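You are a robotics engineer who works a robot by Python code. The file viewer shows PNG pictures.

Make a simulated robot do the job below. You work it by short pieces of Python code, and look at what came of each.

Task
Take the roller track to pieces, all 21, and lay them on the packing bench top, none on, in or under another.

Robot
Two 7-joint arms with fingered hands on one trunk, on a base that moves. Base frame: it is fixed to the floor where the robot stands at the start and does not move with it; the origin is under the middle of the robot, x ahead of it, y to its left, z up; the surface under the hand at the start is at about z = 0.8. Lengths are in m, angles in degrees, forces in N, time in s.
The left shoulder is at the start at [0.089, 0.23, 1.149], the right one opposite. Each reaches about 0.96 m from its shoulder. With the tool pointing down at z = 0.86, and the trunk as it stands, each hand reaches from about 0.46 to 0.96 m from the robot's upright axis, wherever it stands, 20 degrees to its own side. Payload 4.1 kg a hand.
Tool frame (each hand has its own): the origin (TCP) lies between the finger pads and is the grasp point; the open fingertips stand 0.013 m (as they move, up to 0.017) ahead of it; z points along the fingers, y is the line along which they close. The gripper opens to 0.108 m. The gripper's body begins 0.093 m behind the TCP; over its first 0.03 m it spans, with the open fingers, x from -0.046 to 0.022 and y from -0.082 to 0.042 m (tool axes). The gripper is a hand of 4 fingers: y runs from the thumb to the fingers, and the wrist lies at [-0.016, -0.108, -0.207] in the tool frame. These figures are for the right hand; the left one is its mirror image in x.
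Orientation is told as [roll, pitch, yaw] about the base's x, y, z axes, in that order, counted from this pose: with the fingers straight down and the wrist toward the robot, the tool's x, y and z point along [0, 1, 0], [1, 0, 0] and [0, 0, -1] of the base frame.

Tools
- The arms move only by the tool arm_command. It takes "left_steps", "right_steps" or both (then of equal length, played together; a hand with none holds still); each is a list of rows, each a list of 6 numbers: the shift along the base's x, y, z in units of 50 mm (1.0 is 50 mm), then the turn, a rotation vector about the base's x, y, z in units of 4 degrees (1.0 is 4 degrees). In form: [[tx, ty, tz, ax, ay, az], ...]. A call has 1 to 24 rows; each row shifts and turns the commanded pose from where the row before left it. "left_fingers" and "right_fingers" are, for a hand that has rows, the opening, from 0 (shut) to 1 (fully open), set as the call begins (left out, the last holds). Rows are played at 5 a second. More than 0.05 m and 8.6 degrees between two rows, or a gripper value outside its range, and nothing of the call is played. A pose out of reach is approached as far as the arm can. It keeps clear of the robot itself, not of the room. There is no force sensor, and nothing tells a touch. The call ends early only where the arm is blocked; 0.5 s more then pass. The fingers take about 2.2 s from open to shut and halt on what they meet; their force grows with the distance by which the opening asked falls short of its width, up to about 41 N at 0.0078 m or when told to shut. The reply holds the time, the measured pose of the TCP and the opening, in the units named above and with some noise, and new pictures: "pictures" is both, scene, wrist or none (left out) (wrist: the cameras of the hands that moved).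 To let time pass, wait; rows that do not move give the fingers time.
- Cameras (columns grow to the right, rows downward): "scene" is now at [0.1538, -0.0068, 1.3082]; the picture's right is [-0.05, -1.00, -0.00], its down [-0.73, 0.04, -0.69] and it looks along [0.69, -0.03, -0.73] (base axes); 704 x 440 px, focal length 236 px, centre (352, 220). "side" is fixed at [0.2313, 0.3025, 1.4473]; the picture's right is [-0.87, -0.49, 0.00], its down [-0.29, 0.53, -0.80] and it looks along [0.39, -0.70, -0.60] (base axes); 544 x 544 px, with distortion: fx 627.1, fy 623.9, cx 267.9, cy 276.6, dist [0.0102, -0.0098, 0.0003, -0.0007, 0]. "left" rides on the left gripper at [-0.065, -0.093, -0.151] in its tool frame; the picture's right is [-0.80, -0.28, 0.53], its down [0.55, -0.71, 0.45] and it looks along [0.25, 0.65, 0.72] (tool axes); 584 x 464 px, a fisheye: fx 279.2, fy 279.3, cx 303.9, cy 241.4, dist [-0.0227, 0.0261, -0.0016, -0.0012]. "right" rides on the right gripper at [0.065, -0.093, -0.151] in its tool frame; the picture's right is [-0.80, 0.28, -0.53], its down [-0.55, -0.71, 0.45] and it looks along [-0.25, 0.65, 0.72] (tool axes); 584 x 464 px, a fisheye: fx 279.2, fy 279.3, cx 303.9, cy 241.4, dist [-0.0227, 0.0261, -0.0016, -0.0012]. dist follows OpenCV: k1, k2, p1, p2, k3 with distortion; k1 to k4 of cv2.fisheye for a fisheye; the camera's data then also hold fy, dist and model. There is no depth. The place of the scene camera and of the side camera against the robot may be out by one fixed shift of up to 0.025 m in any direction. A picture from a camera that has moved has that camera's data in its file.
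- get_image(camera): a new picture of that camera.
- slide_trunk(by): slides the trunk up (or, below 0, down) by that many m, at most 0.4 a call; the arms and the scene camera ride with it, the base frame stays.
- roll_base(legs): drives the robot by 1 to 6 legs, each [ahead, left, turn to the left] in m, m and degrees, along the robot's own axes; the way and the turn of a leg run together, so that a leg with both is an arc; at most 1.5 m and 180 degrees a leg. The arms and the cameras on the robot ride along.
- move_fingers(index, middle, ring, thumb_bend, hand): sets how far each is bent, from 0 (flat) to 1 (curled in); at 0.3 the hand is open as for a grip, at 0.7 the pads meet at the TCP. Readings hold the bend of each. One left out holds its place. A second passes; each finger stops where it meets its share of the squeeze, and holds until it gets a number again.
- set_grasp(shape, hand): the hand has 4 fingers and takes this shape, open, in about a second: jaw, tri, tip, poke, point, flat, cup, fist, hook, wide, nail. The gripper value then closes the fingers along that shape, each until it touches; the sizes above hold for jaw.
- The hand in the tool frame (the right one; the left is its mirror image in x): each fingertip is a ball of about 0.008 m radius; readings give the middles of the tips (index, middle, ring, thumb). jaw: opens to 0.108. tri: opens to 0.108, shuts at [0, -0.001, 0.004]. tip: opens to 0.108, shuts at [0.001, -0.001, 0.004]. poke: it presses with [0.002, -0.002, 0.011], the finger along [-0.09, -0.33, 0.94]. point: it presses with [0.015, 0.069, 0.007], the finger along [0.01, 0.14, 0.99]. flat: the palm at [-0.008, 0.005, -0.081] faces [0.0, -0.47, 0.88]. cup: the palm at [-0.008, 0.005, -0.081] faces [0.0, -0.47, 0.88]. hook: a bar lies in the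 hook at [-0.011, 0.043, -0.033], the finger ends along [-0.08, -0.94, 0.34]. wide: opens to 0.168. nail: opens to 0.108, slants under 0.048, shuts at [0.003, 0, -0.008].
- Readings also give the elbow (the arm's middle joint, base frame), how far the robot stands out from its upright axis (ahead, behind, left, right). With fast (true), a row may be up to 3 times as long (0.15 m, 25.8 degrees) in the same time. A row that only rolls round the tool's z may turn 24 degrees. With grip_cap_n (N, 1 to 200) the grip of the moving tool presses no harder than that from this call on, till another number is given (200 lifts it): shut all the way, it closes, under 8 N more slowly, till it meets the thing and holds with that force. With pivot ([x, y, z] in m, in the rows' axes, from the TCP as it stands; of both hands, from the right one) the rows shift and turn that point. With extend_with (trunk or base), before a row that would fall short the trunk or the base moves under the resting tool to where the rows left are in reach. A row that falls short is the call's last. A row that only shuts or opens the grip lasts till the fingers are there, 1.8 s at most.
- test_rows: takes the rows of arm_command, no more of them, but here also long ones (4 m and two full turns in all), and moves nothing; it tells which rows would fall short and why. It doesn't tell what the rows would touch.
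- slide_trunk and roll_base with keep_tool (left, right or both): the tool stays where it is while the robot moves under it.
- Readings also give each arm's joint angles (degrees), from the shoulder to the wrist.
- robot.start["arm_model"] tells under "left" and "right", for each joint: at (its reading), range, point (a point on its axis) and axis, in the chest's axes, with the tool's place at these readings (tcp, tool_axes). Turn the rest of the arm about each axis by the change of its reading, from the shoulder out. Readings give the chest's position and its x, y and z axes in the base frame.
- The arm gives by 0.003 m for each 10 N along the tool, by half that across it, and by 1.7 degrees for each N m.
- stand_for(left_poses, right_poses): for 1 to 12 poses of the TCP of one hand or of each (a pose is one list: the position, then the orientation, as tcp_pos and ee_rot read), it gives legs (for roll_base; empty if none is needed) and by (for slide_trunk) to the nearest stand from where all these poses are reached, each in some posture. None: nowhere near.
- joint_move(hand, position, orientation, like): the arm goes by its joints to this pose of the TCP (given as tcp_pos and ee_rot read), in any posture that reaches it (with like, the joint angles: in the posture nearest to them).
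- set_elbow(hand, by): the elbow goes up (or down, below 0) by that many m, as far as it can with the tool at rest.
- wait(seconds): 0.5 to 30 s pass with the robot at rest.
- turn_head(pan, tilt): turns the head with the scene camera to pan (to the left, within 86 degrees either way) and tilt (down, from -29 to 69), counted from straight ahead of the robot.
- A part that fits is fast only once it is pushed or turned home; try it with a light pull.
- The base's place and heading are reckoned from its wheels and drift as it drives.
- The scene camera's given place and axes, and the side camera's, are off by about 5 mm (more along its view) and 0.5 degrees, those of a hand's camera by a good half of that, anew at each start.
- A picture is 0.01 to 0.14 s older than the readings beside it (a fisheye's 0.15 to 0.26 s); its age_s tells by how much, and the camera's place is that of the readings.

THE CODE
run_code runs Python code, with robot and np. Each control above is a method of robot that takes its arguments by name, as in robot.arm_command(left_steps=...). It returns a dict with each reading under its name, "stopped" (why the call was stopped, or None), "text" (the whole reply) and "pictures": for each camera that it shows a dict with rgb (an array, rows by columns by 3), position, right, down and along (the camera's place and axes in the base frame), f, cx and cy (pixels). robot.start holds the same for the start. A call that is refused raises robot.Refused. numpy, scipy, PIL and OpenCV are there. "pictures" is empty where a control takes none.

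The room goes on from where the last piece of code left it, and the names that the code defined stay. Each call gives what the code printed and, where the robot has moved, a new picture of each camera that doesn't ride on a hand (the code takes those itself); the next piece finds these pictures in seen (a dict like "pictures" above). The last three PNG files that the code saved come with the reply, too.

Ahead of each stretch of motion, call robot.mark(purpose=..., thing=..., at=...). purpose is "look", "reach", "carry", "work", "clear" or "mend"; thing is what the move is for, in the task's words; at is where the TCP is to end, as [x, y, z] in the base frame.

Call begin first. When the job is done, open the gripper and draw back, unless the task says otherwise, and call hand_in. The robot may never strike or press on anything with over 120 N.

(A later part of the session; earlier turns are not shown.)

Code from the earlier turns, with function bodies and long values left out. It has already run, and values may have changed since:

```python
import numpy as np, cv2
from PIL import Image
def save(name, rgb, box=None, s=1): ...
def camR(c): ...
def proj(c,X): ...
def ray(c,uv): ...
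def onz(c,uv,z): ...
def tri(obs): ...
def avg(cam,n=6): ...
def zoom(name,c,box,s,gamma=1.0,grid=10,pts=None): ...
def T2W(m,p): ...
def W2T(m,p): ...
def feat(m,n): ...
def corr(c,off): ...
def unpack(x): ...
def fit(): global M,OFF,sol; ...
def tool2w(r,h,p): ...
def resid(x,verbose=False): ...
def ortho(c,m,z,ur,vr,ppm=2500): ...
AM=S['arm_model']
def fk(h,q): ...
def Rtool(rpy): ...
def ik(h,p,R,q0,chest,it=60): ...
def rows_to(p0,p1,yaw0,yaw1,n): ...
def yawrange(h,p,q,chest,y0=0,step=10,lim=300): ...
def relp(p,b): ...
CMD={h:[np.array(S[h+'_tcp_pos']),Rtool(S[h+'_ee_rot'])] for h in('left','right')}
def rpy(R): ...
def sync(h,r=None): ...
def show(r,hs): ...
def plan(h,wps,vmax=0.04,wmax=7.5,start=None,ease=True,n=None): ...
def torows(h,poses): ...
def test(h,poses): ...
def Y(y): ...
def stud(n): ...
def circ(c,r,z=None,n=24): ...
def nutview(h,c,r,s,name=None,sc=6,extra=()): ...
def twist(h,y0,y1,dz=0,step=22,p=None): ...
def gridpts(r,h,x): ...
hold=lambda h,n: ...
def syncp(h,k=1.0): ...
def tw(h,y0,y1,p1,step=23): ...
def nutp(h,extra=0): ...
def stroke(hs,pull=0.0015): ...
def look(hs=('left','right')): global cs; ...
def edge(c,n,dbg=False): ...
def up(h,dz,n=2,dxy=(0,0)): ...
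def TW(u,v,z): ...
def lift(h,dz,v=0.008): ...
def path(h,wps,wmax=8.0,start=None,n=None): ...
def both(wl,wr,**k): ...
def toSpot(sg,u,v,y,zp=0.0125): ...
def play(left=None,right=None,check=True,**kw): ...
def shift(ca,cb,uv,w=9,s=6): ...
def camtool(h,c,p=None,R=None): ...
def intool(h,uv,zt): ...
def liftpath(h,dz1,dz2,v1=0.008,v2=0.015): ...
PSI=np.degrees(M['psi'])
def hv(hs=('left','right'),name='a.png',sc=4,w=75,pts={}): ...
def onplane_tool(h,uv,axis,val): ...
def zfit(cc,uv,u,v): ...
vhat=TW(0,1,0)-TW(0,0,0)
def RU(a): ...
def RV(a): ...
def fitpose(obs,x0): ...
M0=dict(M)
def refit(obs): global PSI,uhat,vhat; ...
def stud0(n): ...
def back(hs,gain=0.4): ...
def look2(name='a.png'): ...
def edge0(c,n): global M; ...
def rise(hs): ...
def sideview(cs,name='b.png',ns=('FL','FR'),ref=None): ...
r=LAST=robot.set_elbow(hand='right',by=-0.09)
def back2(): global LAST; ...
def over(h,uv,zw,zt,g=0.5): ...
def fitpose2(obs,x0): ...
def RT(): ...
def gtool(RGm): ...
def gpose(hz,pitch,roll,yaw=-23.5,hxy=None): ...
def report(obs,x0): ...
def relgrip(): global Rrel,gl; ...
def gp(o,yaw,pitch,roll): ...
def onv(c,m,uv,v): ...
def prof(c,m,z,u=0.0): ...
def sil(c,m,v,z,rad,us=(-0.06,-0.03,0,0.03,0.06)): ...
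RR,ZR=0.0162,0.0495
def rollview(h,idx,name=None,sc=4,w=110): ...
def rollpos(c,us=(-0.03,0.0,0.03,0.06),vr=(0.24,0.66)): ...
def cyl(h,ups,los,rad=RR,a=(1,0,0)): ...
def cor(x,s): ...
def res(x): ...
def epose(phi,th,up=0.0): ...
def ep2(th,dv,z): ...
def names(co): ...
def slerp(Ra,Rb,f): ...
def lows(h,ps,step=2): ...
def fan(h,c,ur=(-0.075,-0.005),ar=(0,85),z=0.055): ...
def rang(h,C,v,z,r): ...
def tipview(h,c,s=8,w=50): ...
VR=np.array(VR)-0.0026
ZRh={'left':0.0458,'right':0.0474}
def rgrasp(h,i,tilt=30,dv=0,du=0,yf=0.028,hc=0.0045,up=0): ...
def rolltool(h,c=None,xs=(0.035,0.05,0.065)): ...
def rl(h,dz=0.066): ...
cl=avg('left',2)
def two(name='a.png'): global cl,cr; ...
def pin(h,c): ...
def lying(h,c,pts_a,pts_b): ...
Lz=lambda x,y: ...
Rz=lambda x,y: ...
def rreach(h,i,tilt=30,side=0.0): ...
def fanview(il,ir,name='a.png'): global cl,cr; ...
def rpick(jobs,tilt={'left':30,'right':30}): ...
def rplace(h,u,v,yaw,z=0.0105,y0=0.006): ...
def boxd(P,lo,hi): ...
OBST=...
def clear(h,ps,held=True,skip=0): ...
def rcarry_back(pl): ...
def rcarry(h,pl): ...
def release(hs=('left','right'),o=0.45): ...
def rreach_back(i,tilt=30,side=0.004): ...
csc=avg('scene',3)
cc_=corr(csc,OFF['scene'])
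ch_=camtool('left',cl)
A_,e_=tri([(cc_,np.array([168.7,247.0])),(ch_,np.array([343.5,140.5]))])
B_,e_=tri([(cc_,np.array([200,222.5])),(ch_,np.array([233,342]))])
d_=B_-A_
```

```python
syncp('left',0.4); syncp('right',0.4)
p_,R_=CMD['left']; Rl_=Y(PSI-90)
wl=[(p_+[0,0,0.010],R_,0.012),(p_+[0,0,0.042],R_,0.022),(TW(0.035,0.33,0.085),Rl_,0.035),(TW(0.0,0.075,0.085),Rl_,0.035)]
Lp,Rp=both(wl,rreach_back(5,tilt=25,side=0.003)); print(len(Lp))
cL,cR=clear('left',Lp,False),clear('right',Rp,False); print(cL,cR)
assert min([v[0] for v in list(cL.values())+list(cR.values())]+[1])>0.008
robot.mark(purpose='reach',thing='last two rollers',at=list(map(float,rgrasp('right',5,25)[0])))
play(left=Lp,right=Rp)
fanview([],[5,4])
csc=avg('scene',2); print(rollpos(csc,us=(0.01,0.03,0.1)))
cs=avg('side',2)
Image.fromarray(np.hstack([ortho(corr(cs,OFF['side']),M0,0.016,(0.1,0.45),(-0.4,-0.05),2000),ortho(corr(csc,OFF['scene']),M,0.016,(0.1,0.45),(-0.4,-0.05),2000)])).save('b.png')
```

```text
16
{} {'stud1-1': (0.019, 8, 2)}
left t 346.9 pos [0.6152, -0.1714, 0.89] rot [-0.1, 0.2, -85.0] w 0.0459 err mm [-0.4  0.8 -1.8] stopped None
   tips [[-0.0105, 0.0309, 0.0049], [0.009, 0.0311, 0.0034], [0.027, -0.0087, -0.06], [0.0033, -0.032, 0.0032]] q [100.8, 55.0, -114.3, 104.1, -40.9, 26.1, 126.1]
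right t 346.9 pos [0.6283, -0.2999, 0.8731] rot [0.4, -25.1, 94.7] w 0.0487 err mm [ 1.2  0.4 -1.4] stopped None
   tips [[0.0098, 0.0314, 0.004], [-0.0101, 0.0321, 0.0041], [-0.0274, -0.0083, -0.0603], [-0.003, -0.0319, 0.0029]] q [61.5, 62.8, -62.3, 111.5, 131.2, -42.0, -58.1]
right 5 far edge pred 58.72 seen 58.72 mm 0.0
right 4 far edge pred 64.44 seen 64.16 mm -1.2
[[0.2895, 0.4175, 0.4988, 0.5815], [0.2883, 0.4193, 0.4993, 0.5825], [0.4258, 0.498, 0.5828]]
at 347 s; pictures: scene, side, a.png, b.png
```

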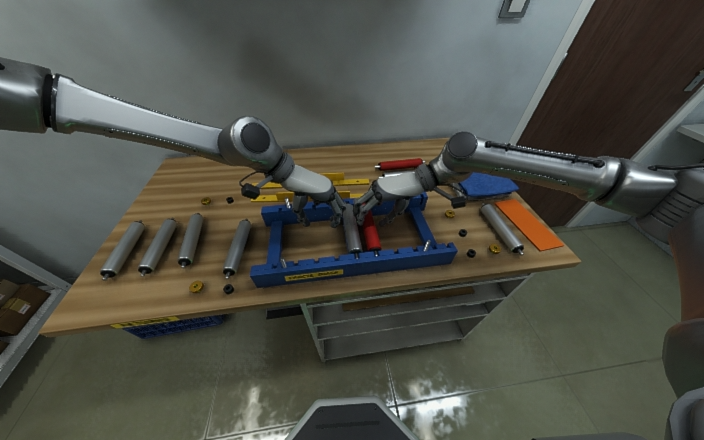

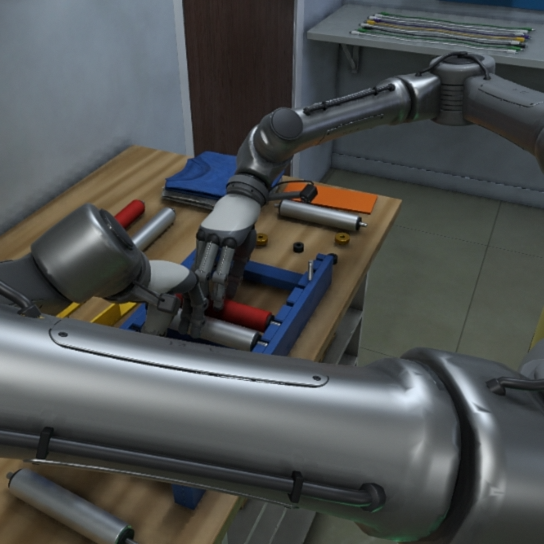

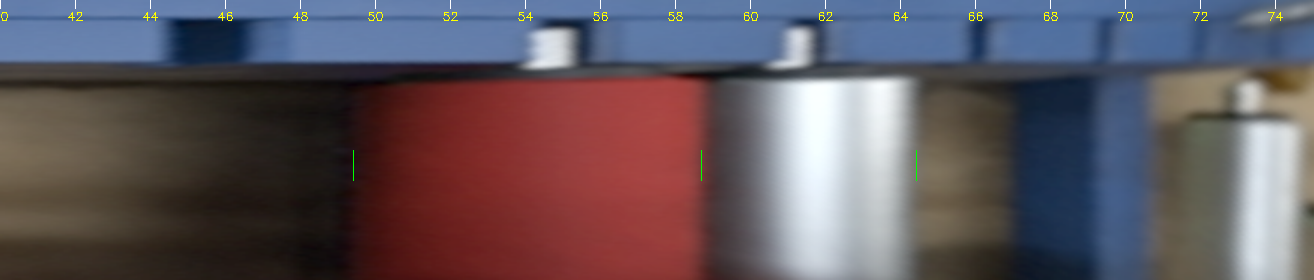

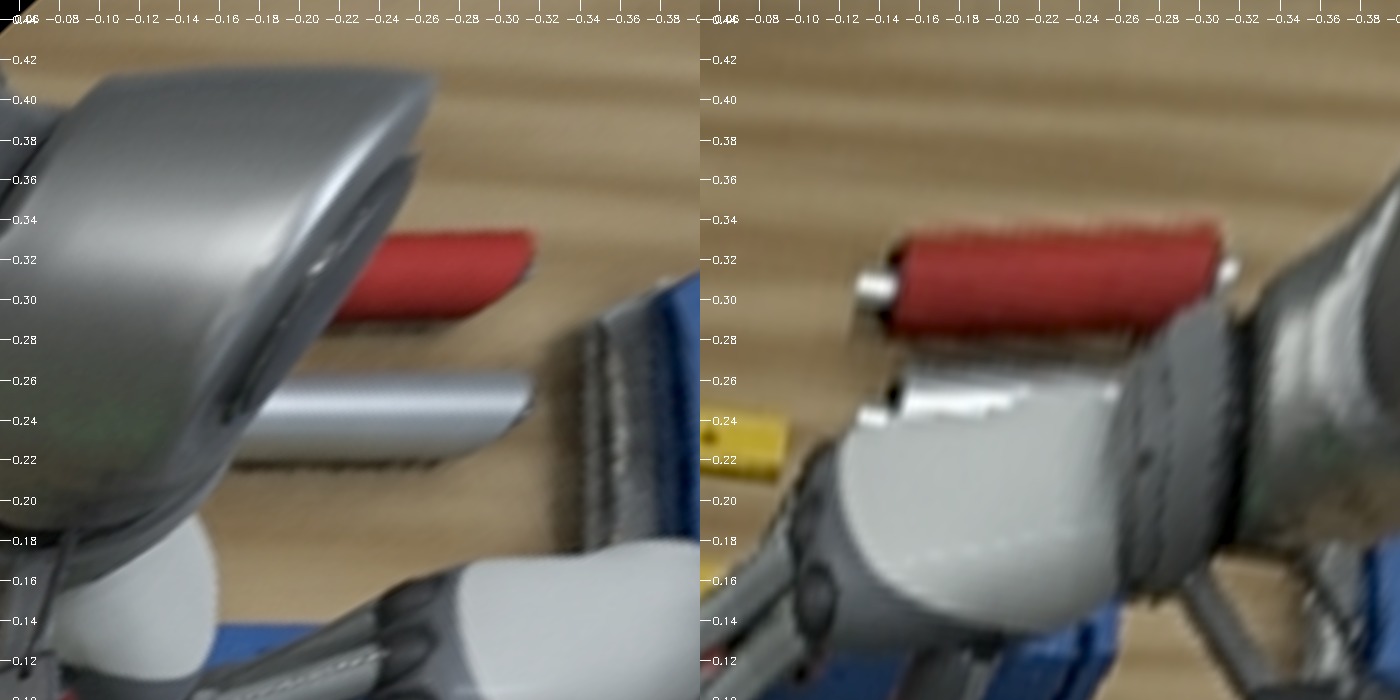

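```python
print(LAST['left_elbow'],np.linalg.norm(np.array(LAST['left_elbow'])-[0.2313,0.3025,1.4473]),AM['left']['range'])
syncp('right',0.8)
rpick({'right':5},tilt={'right':25})
two()
T_=np.array(LAST['right_fingertips']); print('centre y',(T_[:2,1].mean()+T_[3,1])/2,'span',T_[:2,1].mean()-T_[3,1])
fanview([4],[],'b.png')
```

```text
[0.4832, 0.2063, 1.248] 0.3353036534247726 [[-66.0, 170.0], [-23.0, 147.0], [-147.0, 147.0], [2.0, 144.0], [-164.0, 164.0], [-115.0, 115.0], [-172.0, 172.0]]
right t 348.3 pos [0.6262, -0.3, 0.8523] rot [0.2, -25.1, 94.6] w 0.0417 err mm [-0.9  0.3  1.3] stopped None
   tips [[0.0092, 0.0282, 0.004], [-0.0096, 0.0275, 0.0034], [-0.0274, -0.0083, -0.0603], [-0.0016, -0.0293, 0.0028]] q [59.6, 61.7, -63.4, 110.6, 130.5, -41.0, -60.4]
right t 351.6 pos [0.6254, -0.3008, 0.8523] rot [0.4, -25.1, 94.7] w 0.0298 err mm [-1.7 -0.5  1.3] stopped None
   tips [[0.0104, 0.0259, 0.0039], [-0.011, 0.026, 0.0039], [-0.027, -0.005, -0.0709], [-0.0002, -0.0144, 0.002]] q [59.6, 61.8, -63.5, 110.8, 130.3, -40.9, -60.2]
right t 353.3 pos [0.6265, -0.3015, 0.9184] rot [0.3, -25.0, 94.7] w 0.0299 err mm [-0.6 -1.2  1.4] stopped None
   tips [[0.0089, 0.0258, 0.0036], [-0.011, 0.026, 0.0039], [-0.027, -0.0041, -0.0707], [-0.0002, -0.0144, 0.002]] q [64.6, 65.1, -60.9, 113.5, 132.7, -42.9, -54.6]
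centre y 0.00575 span 0.0403
left 4 far edge pred 45.95 seen 44.96 mm -4.3
at 353 s; pictures: scene, side, a.png, b.png
```

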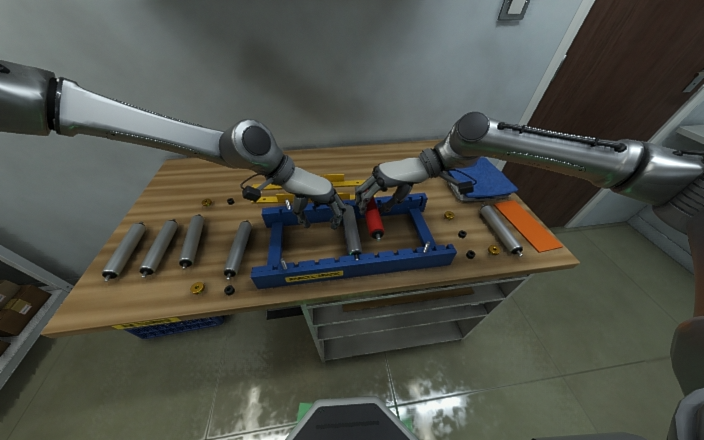

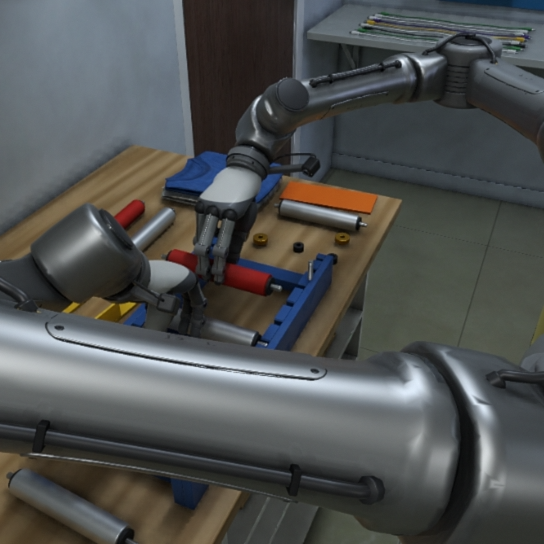

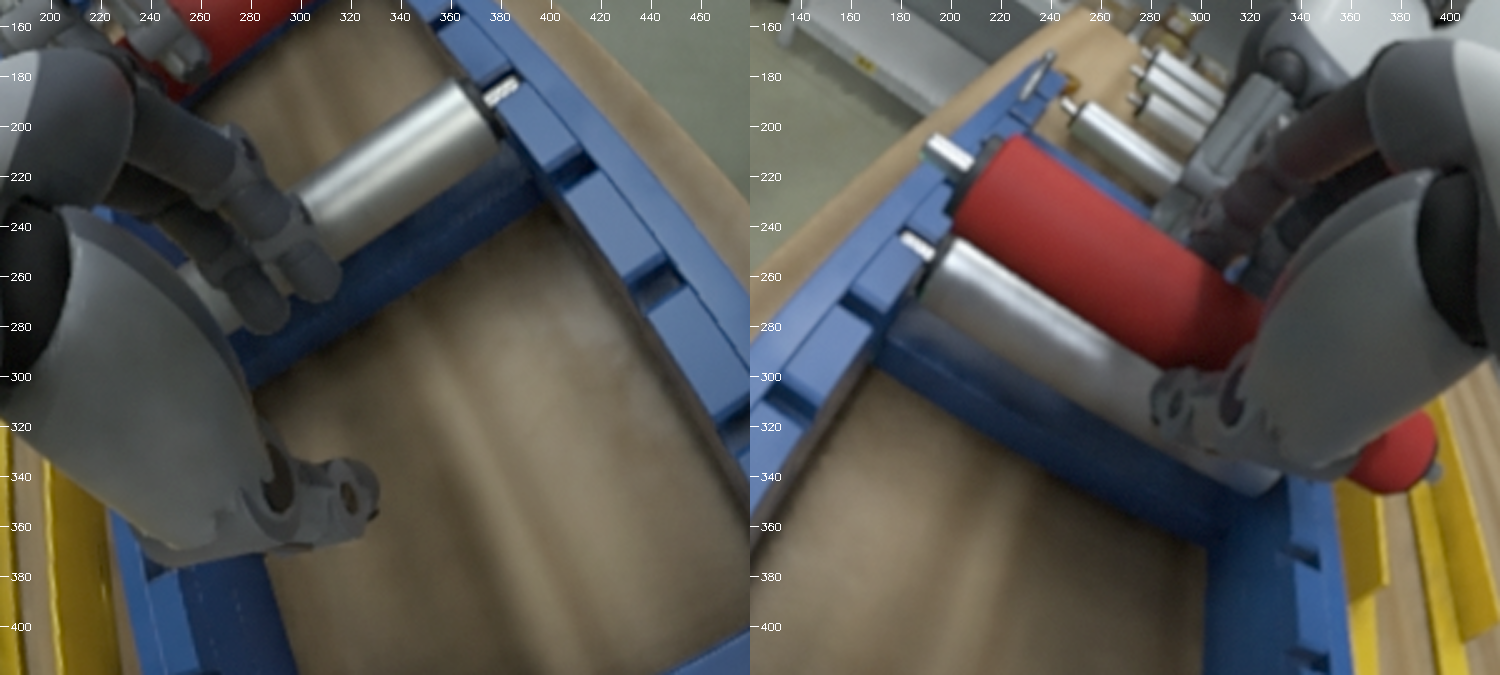

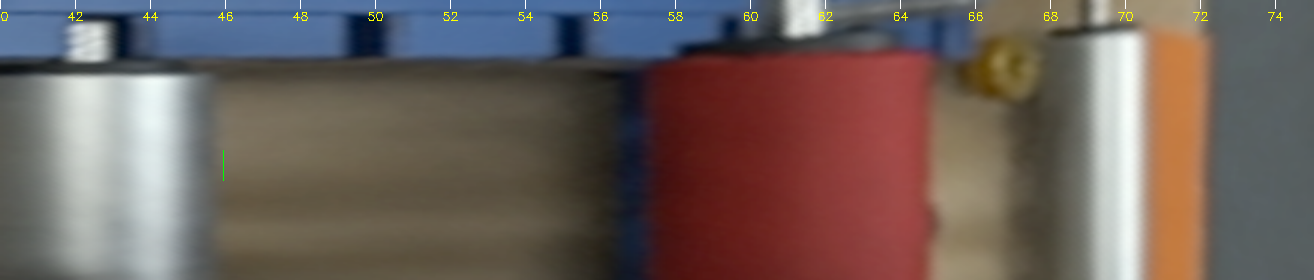

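```python
syncp('left',0.7); syncp('right',0.4)
pr_=rplace('right',0.183,-0.226,PSI,z=0.011,y0=0.0057)
p_,R_=CMD['right']; T_=W2T(M,p_); Rm=lambda f,t:RU(t)@Y(PSI+90*(1-f))
wr=[(TW(0.04,-0.10,0.128),Rm(0.2,16),0.035),(TW(0.14,-0.19,0.128),Rm(0.75,3),0.04),(TW(0.177,-0.222,0.085),pr_[1],0.035),(pr_[0]+[0,0,0.018],pr_[1],0.022),(*pr_,0.007)]
Rp=path('right',wr)
Rg_=RU(-12)@Y(PSI-90); pg_=TW(0,VR[4],ZRh['left'])-Rg_@np.array([0,0,-0.0005])
Lp=path('left',[(pg_+[0,0,0.040]+0.012*vhat,Rg_,0.025),(pg_+[0,0,0.026],Rg_,0.015),(pg_,Rg_,0.009)])
print(len(Lp),len(Rp)); Lp=hold('left',len(Rp)-len(Lp))+Lp
cL,cR=clear('left',Lp,False),clear('right',Rp); print(cL,cR)
lows('left',Lp,3); print(test('left',Lp)[:200],test('right',Rp)[:200])
```

```text
8 18
{} {'frameF': (0.007, 17, 5), 'shirts': (0.025, 17, 47), 'guide2': (0.019, 14, 48), 'stud1-1': (0.027, 5, 23)}
l [-0.     0.076  0.084] z mm [ 80  80  81 122 122 137 177 177 194 194 235 291]
l [-0.     0.076  0.084] z mm [ 80  80  81 122 122 137 177 177 194 194 235 291]
l [-0.     0.076  0.084] z mm [ 80  80  81 122 122 137 177 177 194 194 235 291]
l [-0.     0.076  0.084] z mm [ 80  80  81 122 122 137 177 177 194 194 235 291]
l [-0.     0.015  0.085] z mm [ 87  87  77 130 130 128 184 184 178 178 216 268]
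l [-0.    -0.003  0.058] z mm [ 60  60  49 104 104 100 158 158 149 149 187 238]
l [-0.    -0.003  0.045] z mm [ 47  47  36  91  91  87 145 145 136 136 174 225]
every row is in reach every row is in reach
at 353 s; pictures: scene, side
```

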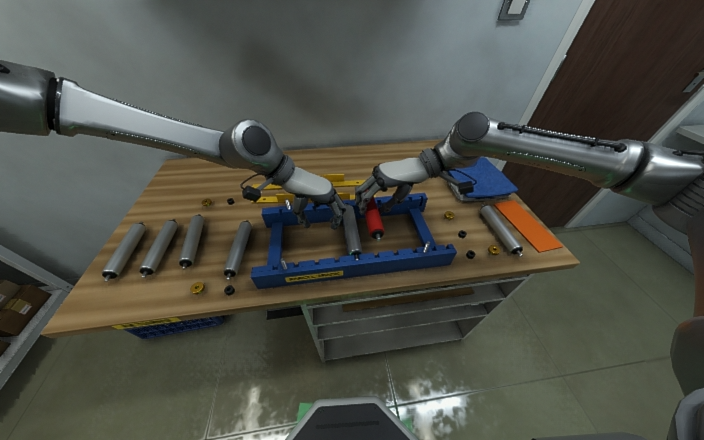

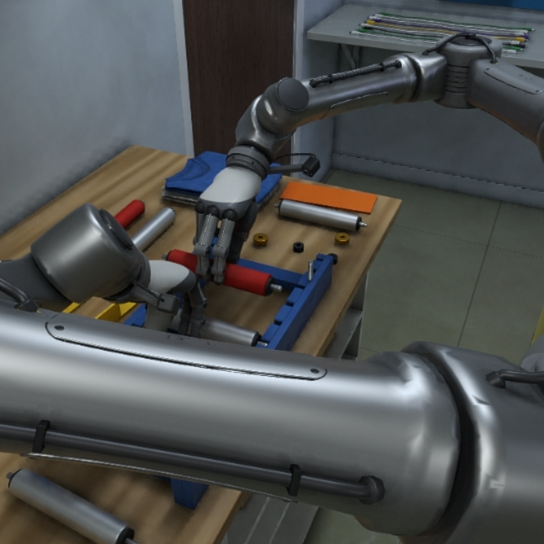

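```python
robot.mark(purpose='carry',thing='red roller; the left hand reaches for the last roller',at=list(map(float,pr_[0])))
play(left=Lp,right=Rp)
two()
cs=avg('side',2); zoom('b.png',cs,(80,150,300,330),5,0.7,grid=20)
```

```text
left t 357.4 pos [0.6235, -0.2514, 0.8534] rot [0.1, -11.7, -85.0] w 0.0459 err mm [ 1.  -1.8  1.3] stopped None
   tips [[-0.0105, 0.0309, 0.0049], [0.009, 0.0311, 0.0034], [0.027, -0.0087, -0.06], [0.0033, -0.032, 0.0032]] q [87.2, 47.8, -105.0, 100.1, -37.6, 16.6, 118.0]
right t 357.4 pos [0.8192, -0.4552, 0.8173] rot [0.1, 0.0, 4.9] w 0.0297 err mm [ 0.1  0.9 -0.5] stopped None
   tips [[0.0089, 0.0258, 0.0036], [-0.0097, 0.0263, 0.005], [-0.027, -0.0041, -0.0707], [-0.0002, -0.0144, 0.002]] q [76.4, 59.8, -94.4, 100.1, 46.8, -46.3, 75.3]
at 357 s; pictures: scene, side, a.png, b.png
```

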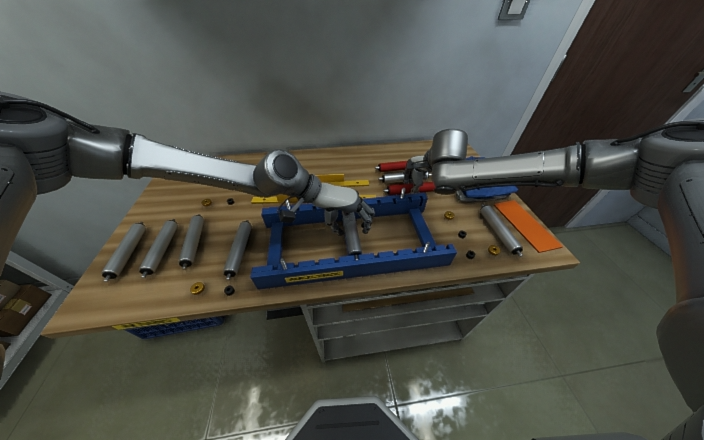

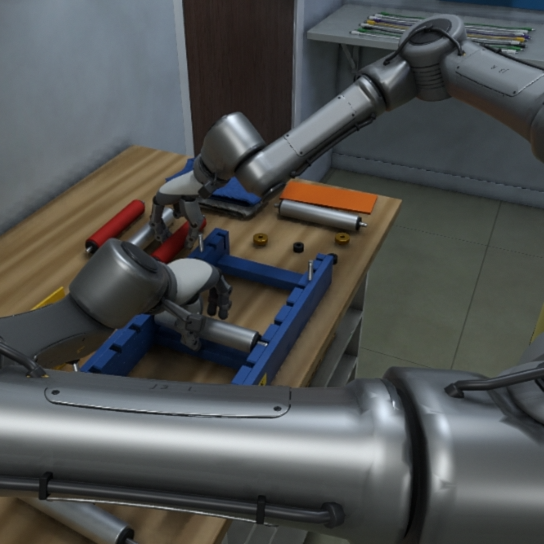

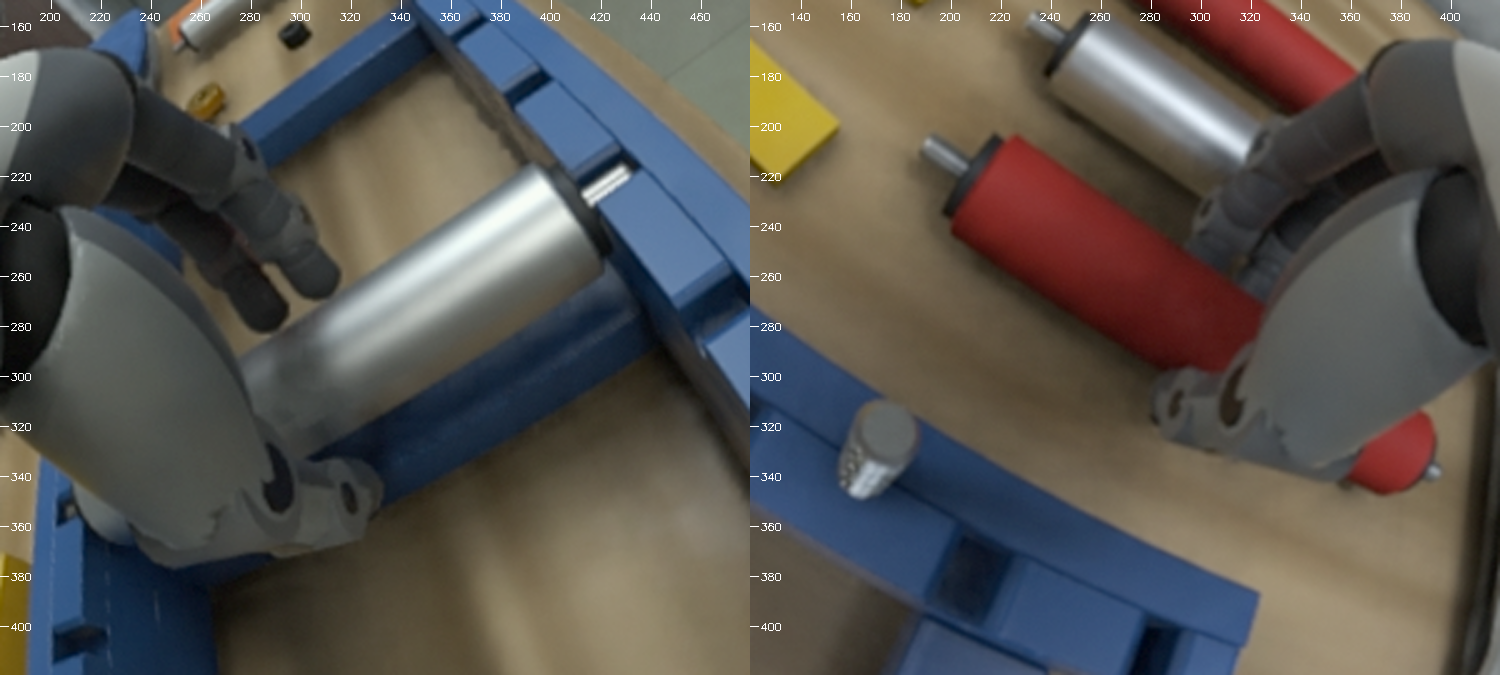

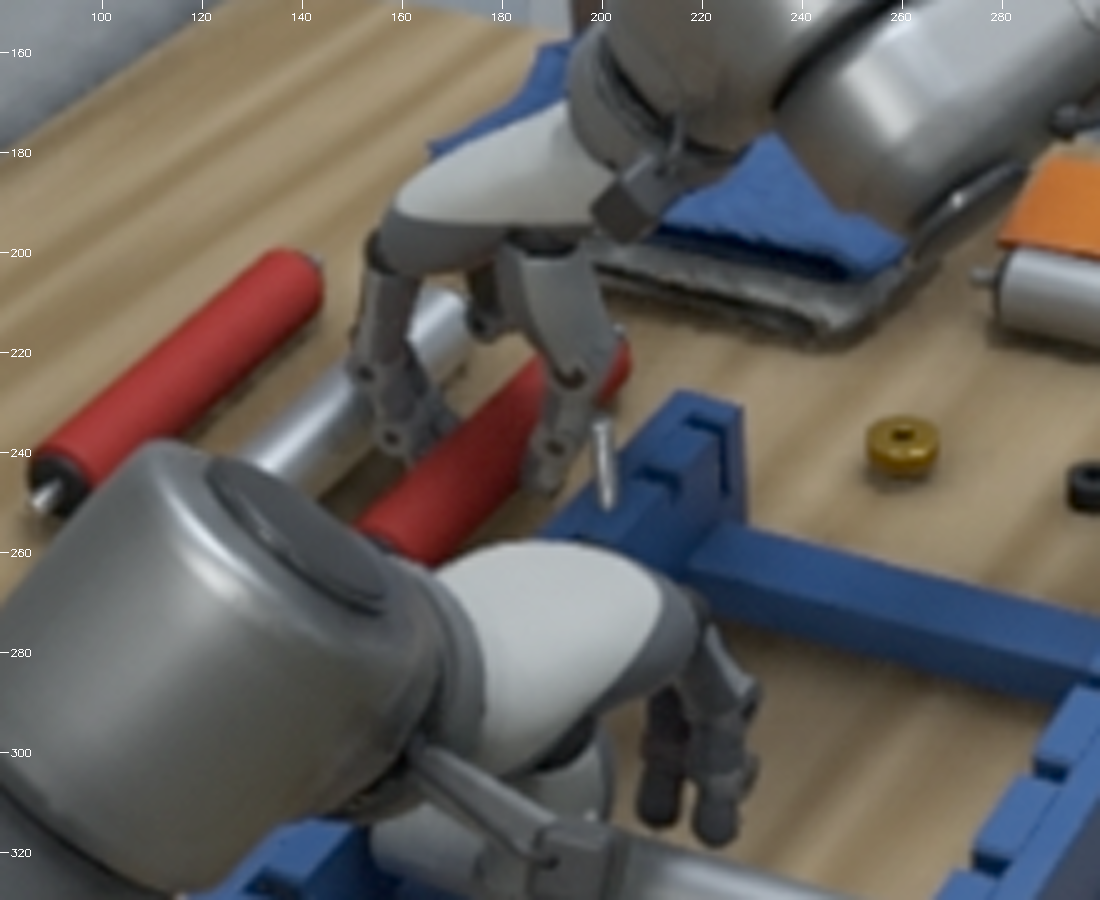

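```python
p_,R_=CMD['left']; q_=p_+[0,0,-0.0018]+0.001*vhat
robot.mark(purpose='reach',thing='last roller; the right hand lets go of the red one',at=list(map(float,q_)))
play(left=[(q_,R_)]*7,right=hold('right',7),lf=0,rf=0.44,grip_cap_n=20)
two()
T_=np.array(LAST['left_fingertips']); print('centre y',(T_[:2,1].mean()+T_[3,1])/2,'span',T_[:2,1].mean()-T_[3,1])
```

```text
left t 359.3 pos [0.6223, -0.2499, 0.8504] rot [0.1, -11.7, -84.9] w 0.0211 err mm [-0.1 -1.3  0.1] stopped None
   tips [[-0.0096, 0.0183, 0.005], [0.0083, 0.0181, 0.0039], [0.0265, -0.0063, -0.0668], [0.0009, -0.0213, 0.0023]] q [86.9, 47.9, -105.1, 100.2, -37.7, 16.4, 117.9]
right t 359.3 pos [0.8173, -0.4558, 0.8172] rot [0.1, 0.0, 4.9] w 0.0487 err mm [-1.8  0.3 -0.6] stopped None
   tips [[0.0092, 0.0314, 0.0049], [-0.0089, 0.0324, 0.0045], [-0.0272, -0.0062, -0.0603], [-0.0025, -0.0323, 0.0029]] q [76.3, 59.9, -94.3, 100.2, 46.7, -46.3, 75.4]
centre y -0.0015499999999999993 span 0.0395
at 359 s; pictures: scene, side, a.png
```

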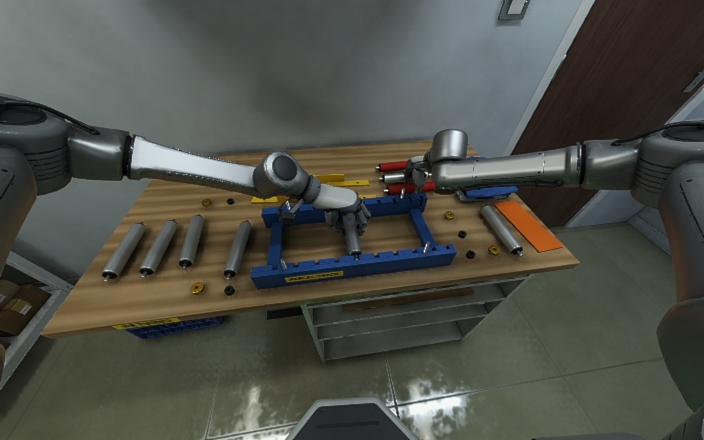

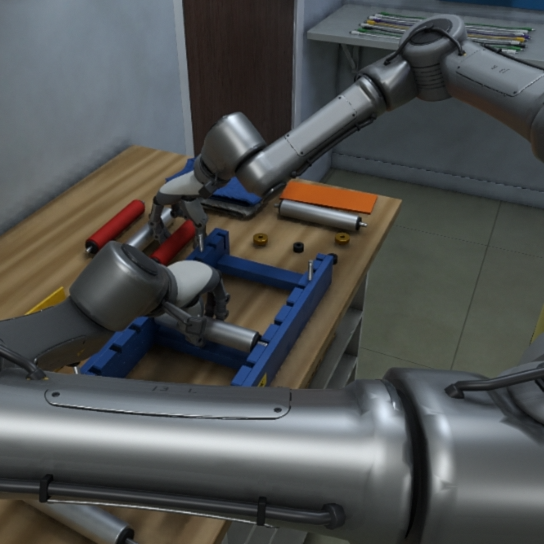

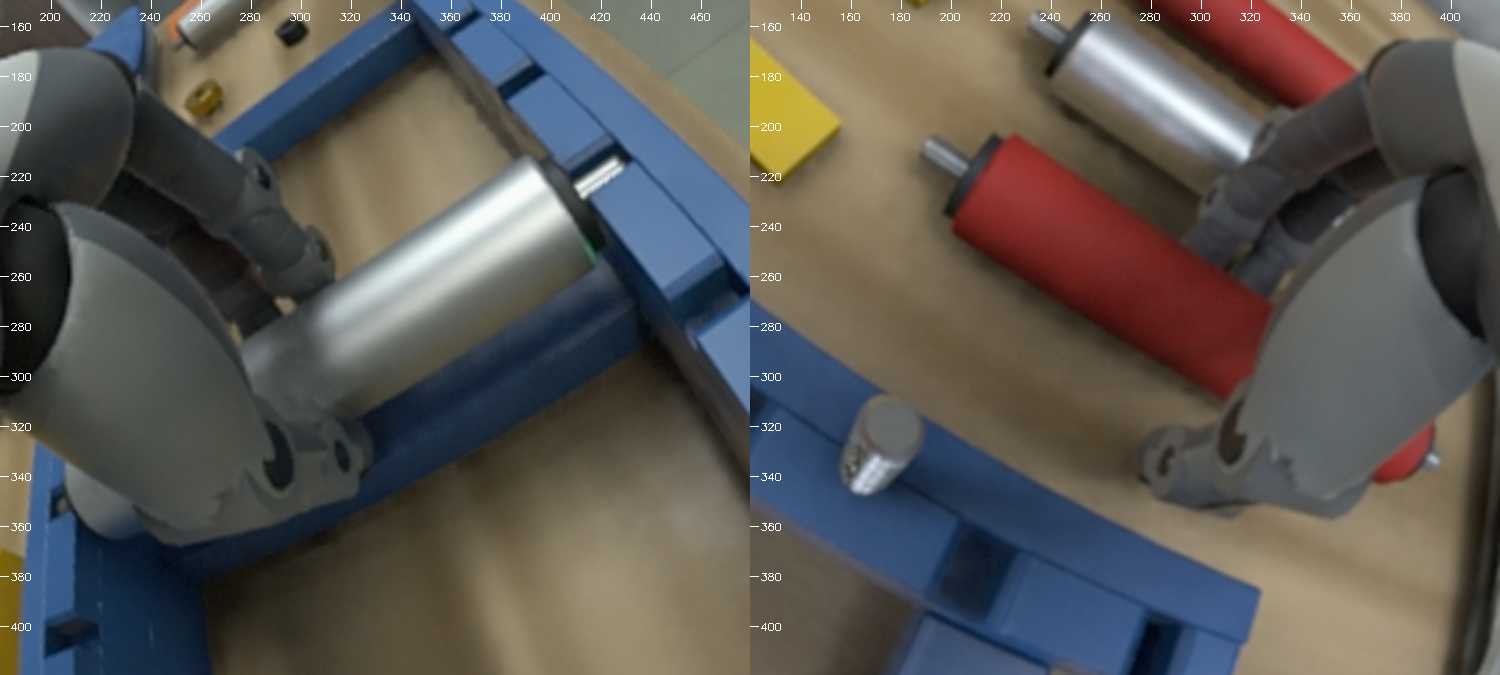

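```python
def depth(h,c,pts,y0):
    cc=camtool(h,c); p=np.array(LAST[h+'_tcp_pos']); R=Rtool(LAST[h+'_ee_rot']); C=R.T@(cc['position']-p); o=[]
    for uv in pts:
        r=R.T@ray(cc,np.array(uv,float)); d=r[1:]/np.linalg.norm(r[1:]); n=np.array([-d[1],d[0]])  # toward -y, +z
        o.append(round(1000*(C[2]+(RR-n[0]*(y0-C[1]))/n[1]),1))
    return o
print('now',depth('left',cl,[Lz(520,156),Lz(420,222),Lz(335,281)],-0.0015))
print('good i=2',depth('left',cl,[Lz(508,131),Lz(400,203),Lz(320,257)],0.0067))
print('good i=1',depth('left',cl,[Lz(502,137),Lz(400,207),Lz(325,259)],0.0038))
print('slid i=3',depth('left',cl,[Lz(506,131),Lz(400,202),Lz(325,253)],0.0048))
print(LAST['left_bend'])
Image.fromarray(tipview('left',cl,8)).save('a.png')
```

```text
now [np.float64(-4.9), np.float64(-5.5), np.float64(-4.7)]
good i=2 [np.float64(-5.1), np.float64(-5.7), np.float64(-5.7)]
good i=1 [np.float64(-8.0), np.float64(-7.9), np.float64(-7.5)]
slid i=3 [np.float64(-7.8), np.float64(-8.3), np.float64(-8.2)]
[0.62, 0.62, 1.0, 0.6]
at 359 s; pictures: a.png
```

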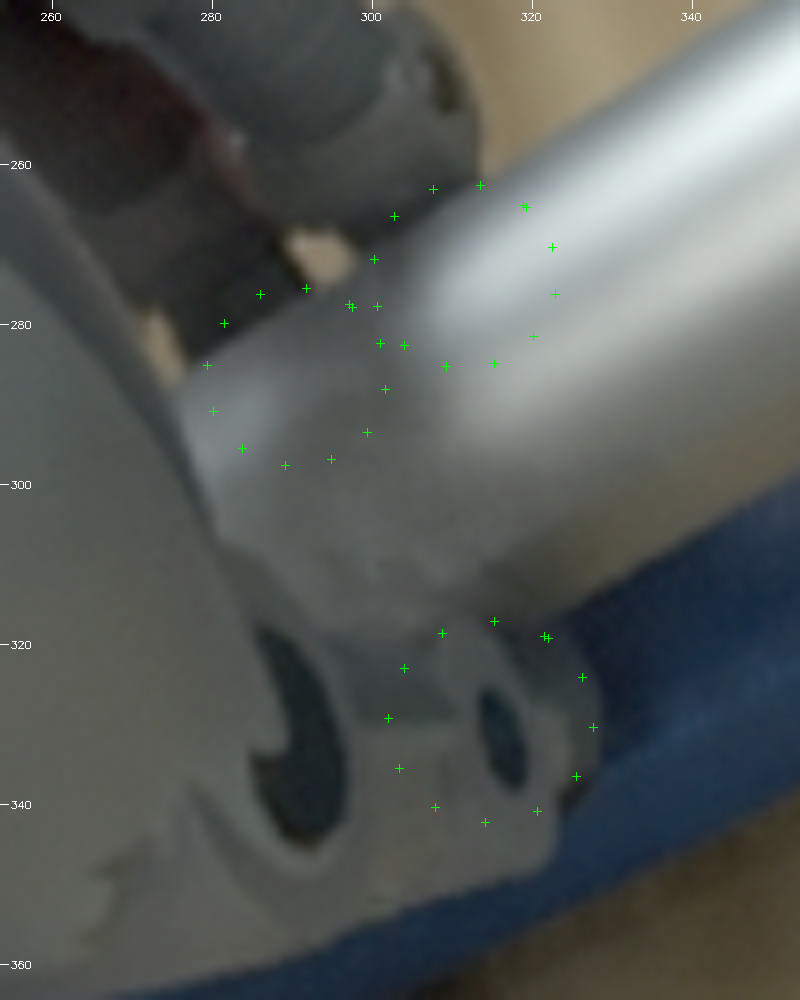

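```python
syncp('left',0.4); syncp('right',0.4)
OBST.update({'rollL1':((-0.085,0.272,0),(0.112,0.308,0.033)),'rollL3':((-0.03,0.40,0),(0.165,0.445,0.033)),'rollL2':((-0.047,0.482,0),(0.147,0.516,0.033)),'rollL0':((-0.047,0.565,0),(0.147,0.6,0.033)),'nutL':((0.198,0.413,0),(0.232,0.447,0.014)),'spL':((0.198,0.348,0),(0.222,0.372,0.016))})
pl_=rplace('left',0.28,0.51,PSI,z=0.011,y0=-0.0015); p_,R_=CMD['left']; Rm=lambda f,t:RU(-t)@Y(PSI-90*(1-f))
wl=[(p_+[0,0,0.016],R_,0.007),(p_+[0,0,0.062],R_,0.02),(TW(0.05,0.10,0.128),Rm(0.2,8),0.035),(TW(0.19,0.34,0.118),Rm(0.72,2),0.04),(TW(0.272,0.495,0.065),pl_[1],0.04),(pl_[0]+[0,0,0.018],pl_[1],0.02),(*pl_,0.007)]
Lp=path('left',wl)
p_,R_=CMD['right']; s_=R_@np.array([0,0.002,0])
Rp=path('right',[(p_+[0,0,0.010]+s_,R_,0.01),(p_+[0,0,0.042]+s_,R_,0.018),(TW(0.17,-0.24,0.14),R_,0.03),(TW(0.02,-0.33,0.24),Y(PSI+15),0.03)])
print(len(Lp),len(Rp)); cL,cR=clear('left',Lp,skip=8),clear('right',Rp,False); print(cL,cR)
print(test('left',Lp)[:300],test('right',Rp)[:200])
```

```text
26 14
{'stud11': (0.025, 10, 33)} {'frameF': (0.007, 0, 5)}
every row is in reach every row is in reach
at 359 s; pictures: scene, side
```

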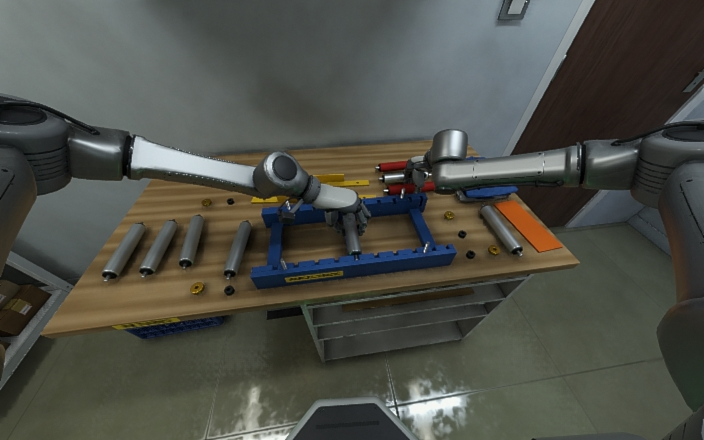

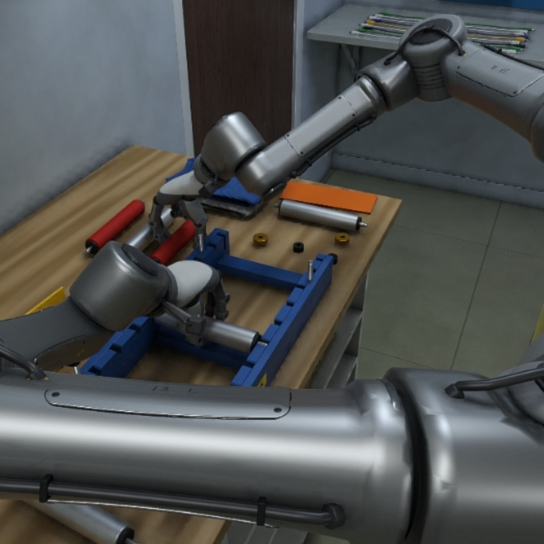

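```python
p_,R_=CMD['right']
Lp,Rp=both(rl('left'),[(p_+[0,0,0.010]+s_,R_,0.01),(p_+[0,0,0.045]+s_,R_,0.018),(p_+[0,0,0.075]+s_,R_,0.025)])
robot.mark(purpose='carry',thing='last roller',at=list(map(float,pl_[0])))
play(left=Lp,right=Rp)
two('b.png')
T_=np.array(LAST['left_fingertips']); sp_=T_[:2,1].mean()-T_[3,1]; print('span',sp_)
assert 0.0375<sp_<0.043
Lp,Rp=both(wl[2:],[(TW(0.17,-0.24,0.15),R_,0.03),(TW(0.02,-0.33,0.24),Y(PSI+15),0.03)])
cL,cR=clear('left',Lp),clear('right',Rp,False); print(len(Lp),cL,cR)
assert min([v[0] for v in list(cL.values())+list(cR.values())]+[1])>0.012
play(left=Lp,right=Rp)
two()
```

```text
left t 361.0 pos [0.6234, -0.2505, 0.9174] rot [0.1, -11.7, -84.9] w 0.0218 err mm [ 1.  -1.4  1. ] stopped None
   tips [[-0.0102, 0.0174, 0.0053], [0.0098, 0.0175, 0.0044], [0.0264, -0.005, -0.0709], [0.0009, -0.0213, 0.0023]] q [94.6, 51.0, -105.2, 102.8, -34.8, 19.8, 121.4]
right t 361.0 pos [0.8196, -0.4545, 0.8932] rot [0.1, 0.0, 4.9] w 0.0486 err mm [-0.8  1.3  0.6] stopped None
   tips [[0.0089, 0.0305, 0.0042], [-0.0089, 0.0324, 0.0045], [-0.0272, -0.0062, -0.0603], [-0.0025, -0.0323, 0.0029]] q [84.4, 63.3, -93.8, 103.7, 56.3, -50.0, 71.0]
span 0.03875
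21 {'stud11': (0.025, 5, 34)} {}
left t 366.4 pos [0.8571, 0.2869, 0.8192] rot [0.0, 0.3, 4.8] w 0.0212 err mm [0.2 0.6 1.4] stopped None
   tips [[-0.0101, 0.0164, 0.0038], [0.0088, 0.0176, 0.0033], [0.0264, -0.005, -0.0709], [0.0005, -0.0199, 0.0017]] q [90.2, 62.4, -138.8, 57.5, -19.1, 16.8, 156.5]
right t 366.4 pos [0.6719, -0.5732, 1.0475] rot [-0.1, 0.0, 20.0] w 0.0486 err mm [0.1 0.6 0.7] stopped None
   tips [[0.0089, 0.0305, 0.0042], [-0.0089, 0.0324, 0.0045], [-0.0272, -0.0062, -0.0603], [-0.0025, -0.0323, 0.0029]] q [96.0, 96.5, -87.9, 124.6, 87.5, -51.1, 33.8]
at 366 s; pictures: scene, side, b.png, a.png
```

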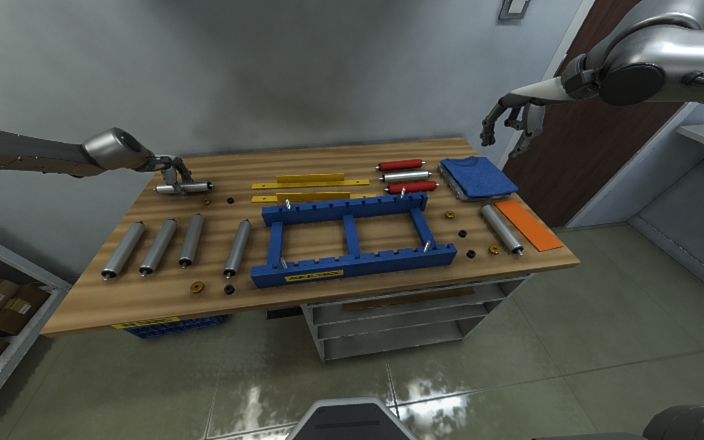

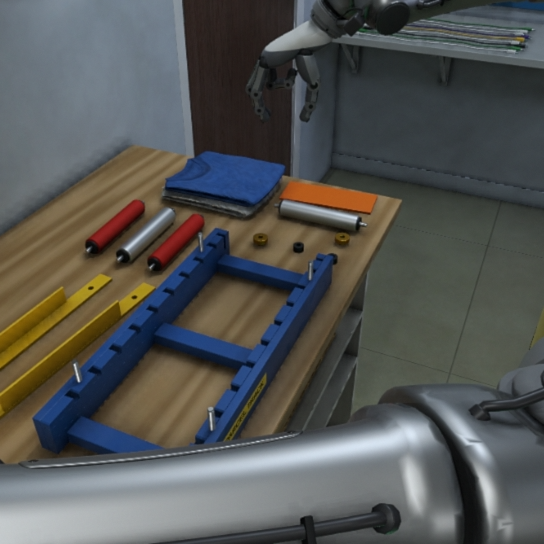

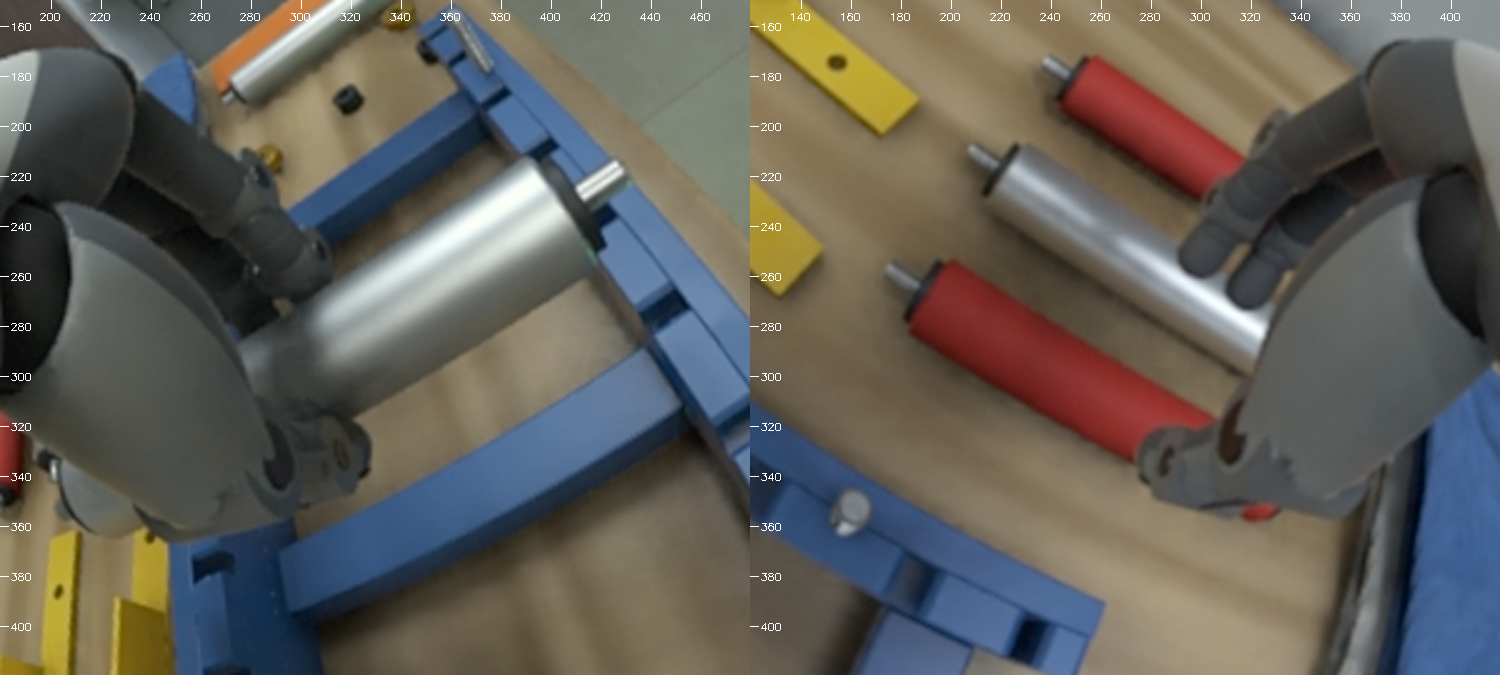

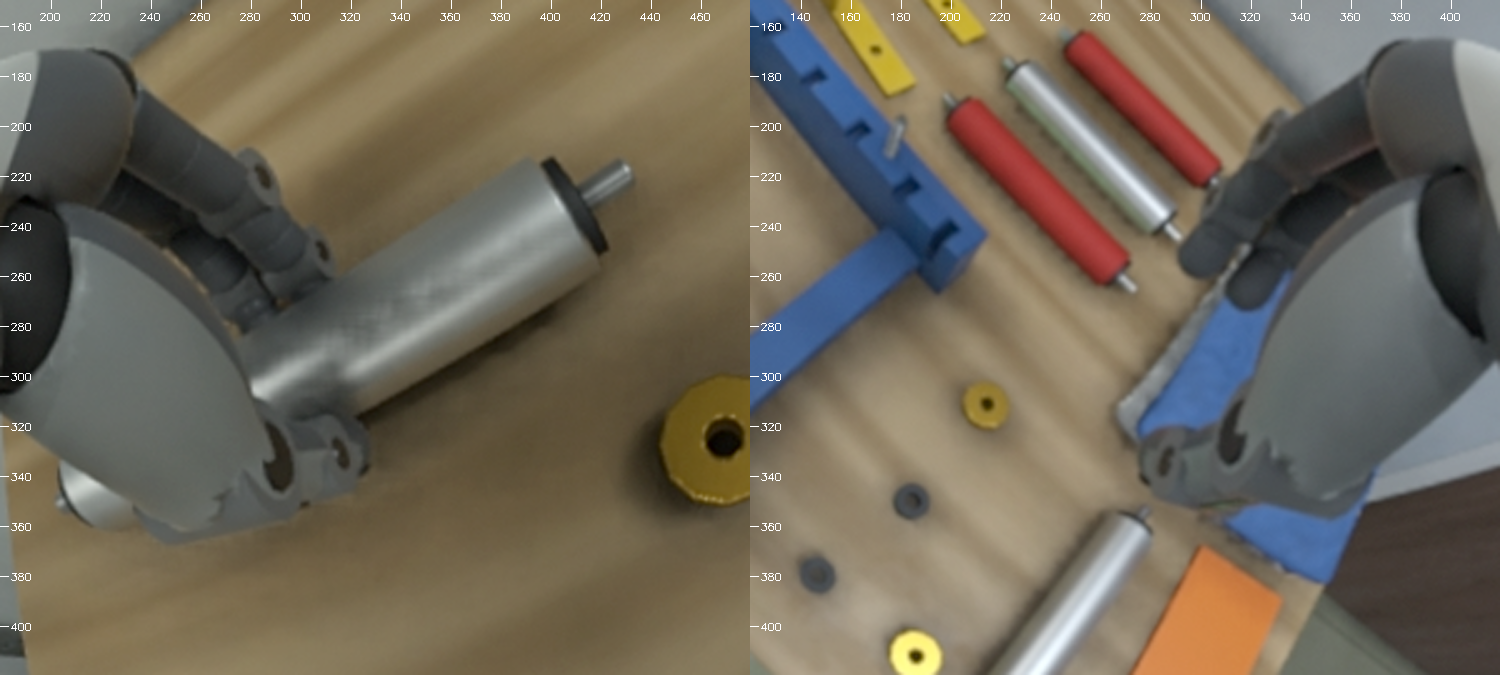

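```python
release(hs=('left',),o=0.43)
two()
print(LAST['left_elbow'])
```

```text
left t 367.9 pos [0.8573, 0.2873, 0.8188] rot [0.0, 0.3, 4.8] w 0.0484 err mm [0.4 1.  1. ] stopped None
   tips [[-0.0096, 0.0309, 0.0042], [0.0092, 0.031, 0.0033], [0.0271, -0.0071, -0.0595], [0.0031, -0.0313, 0.0026]] q [90.1, 62.3, -138.7, 57.2, -19.0, 16.9, 156.4]
left moved px [-12.34 -18.78]
[0.4543, 0.2679, 1.1919]
at 368 s; pictures: scene, side, a.png
```

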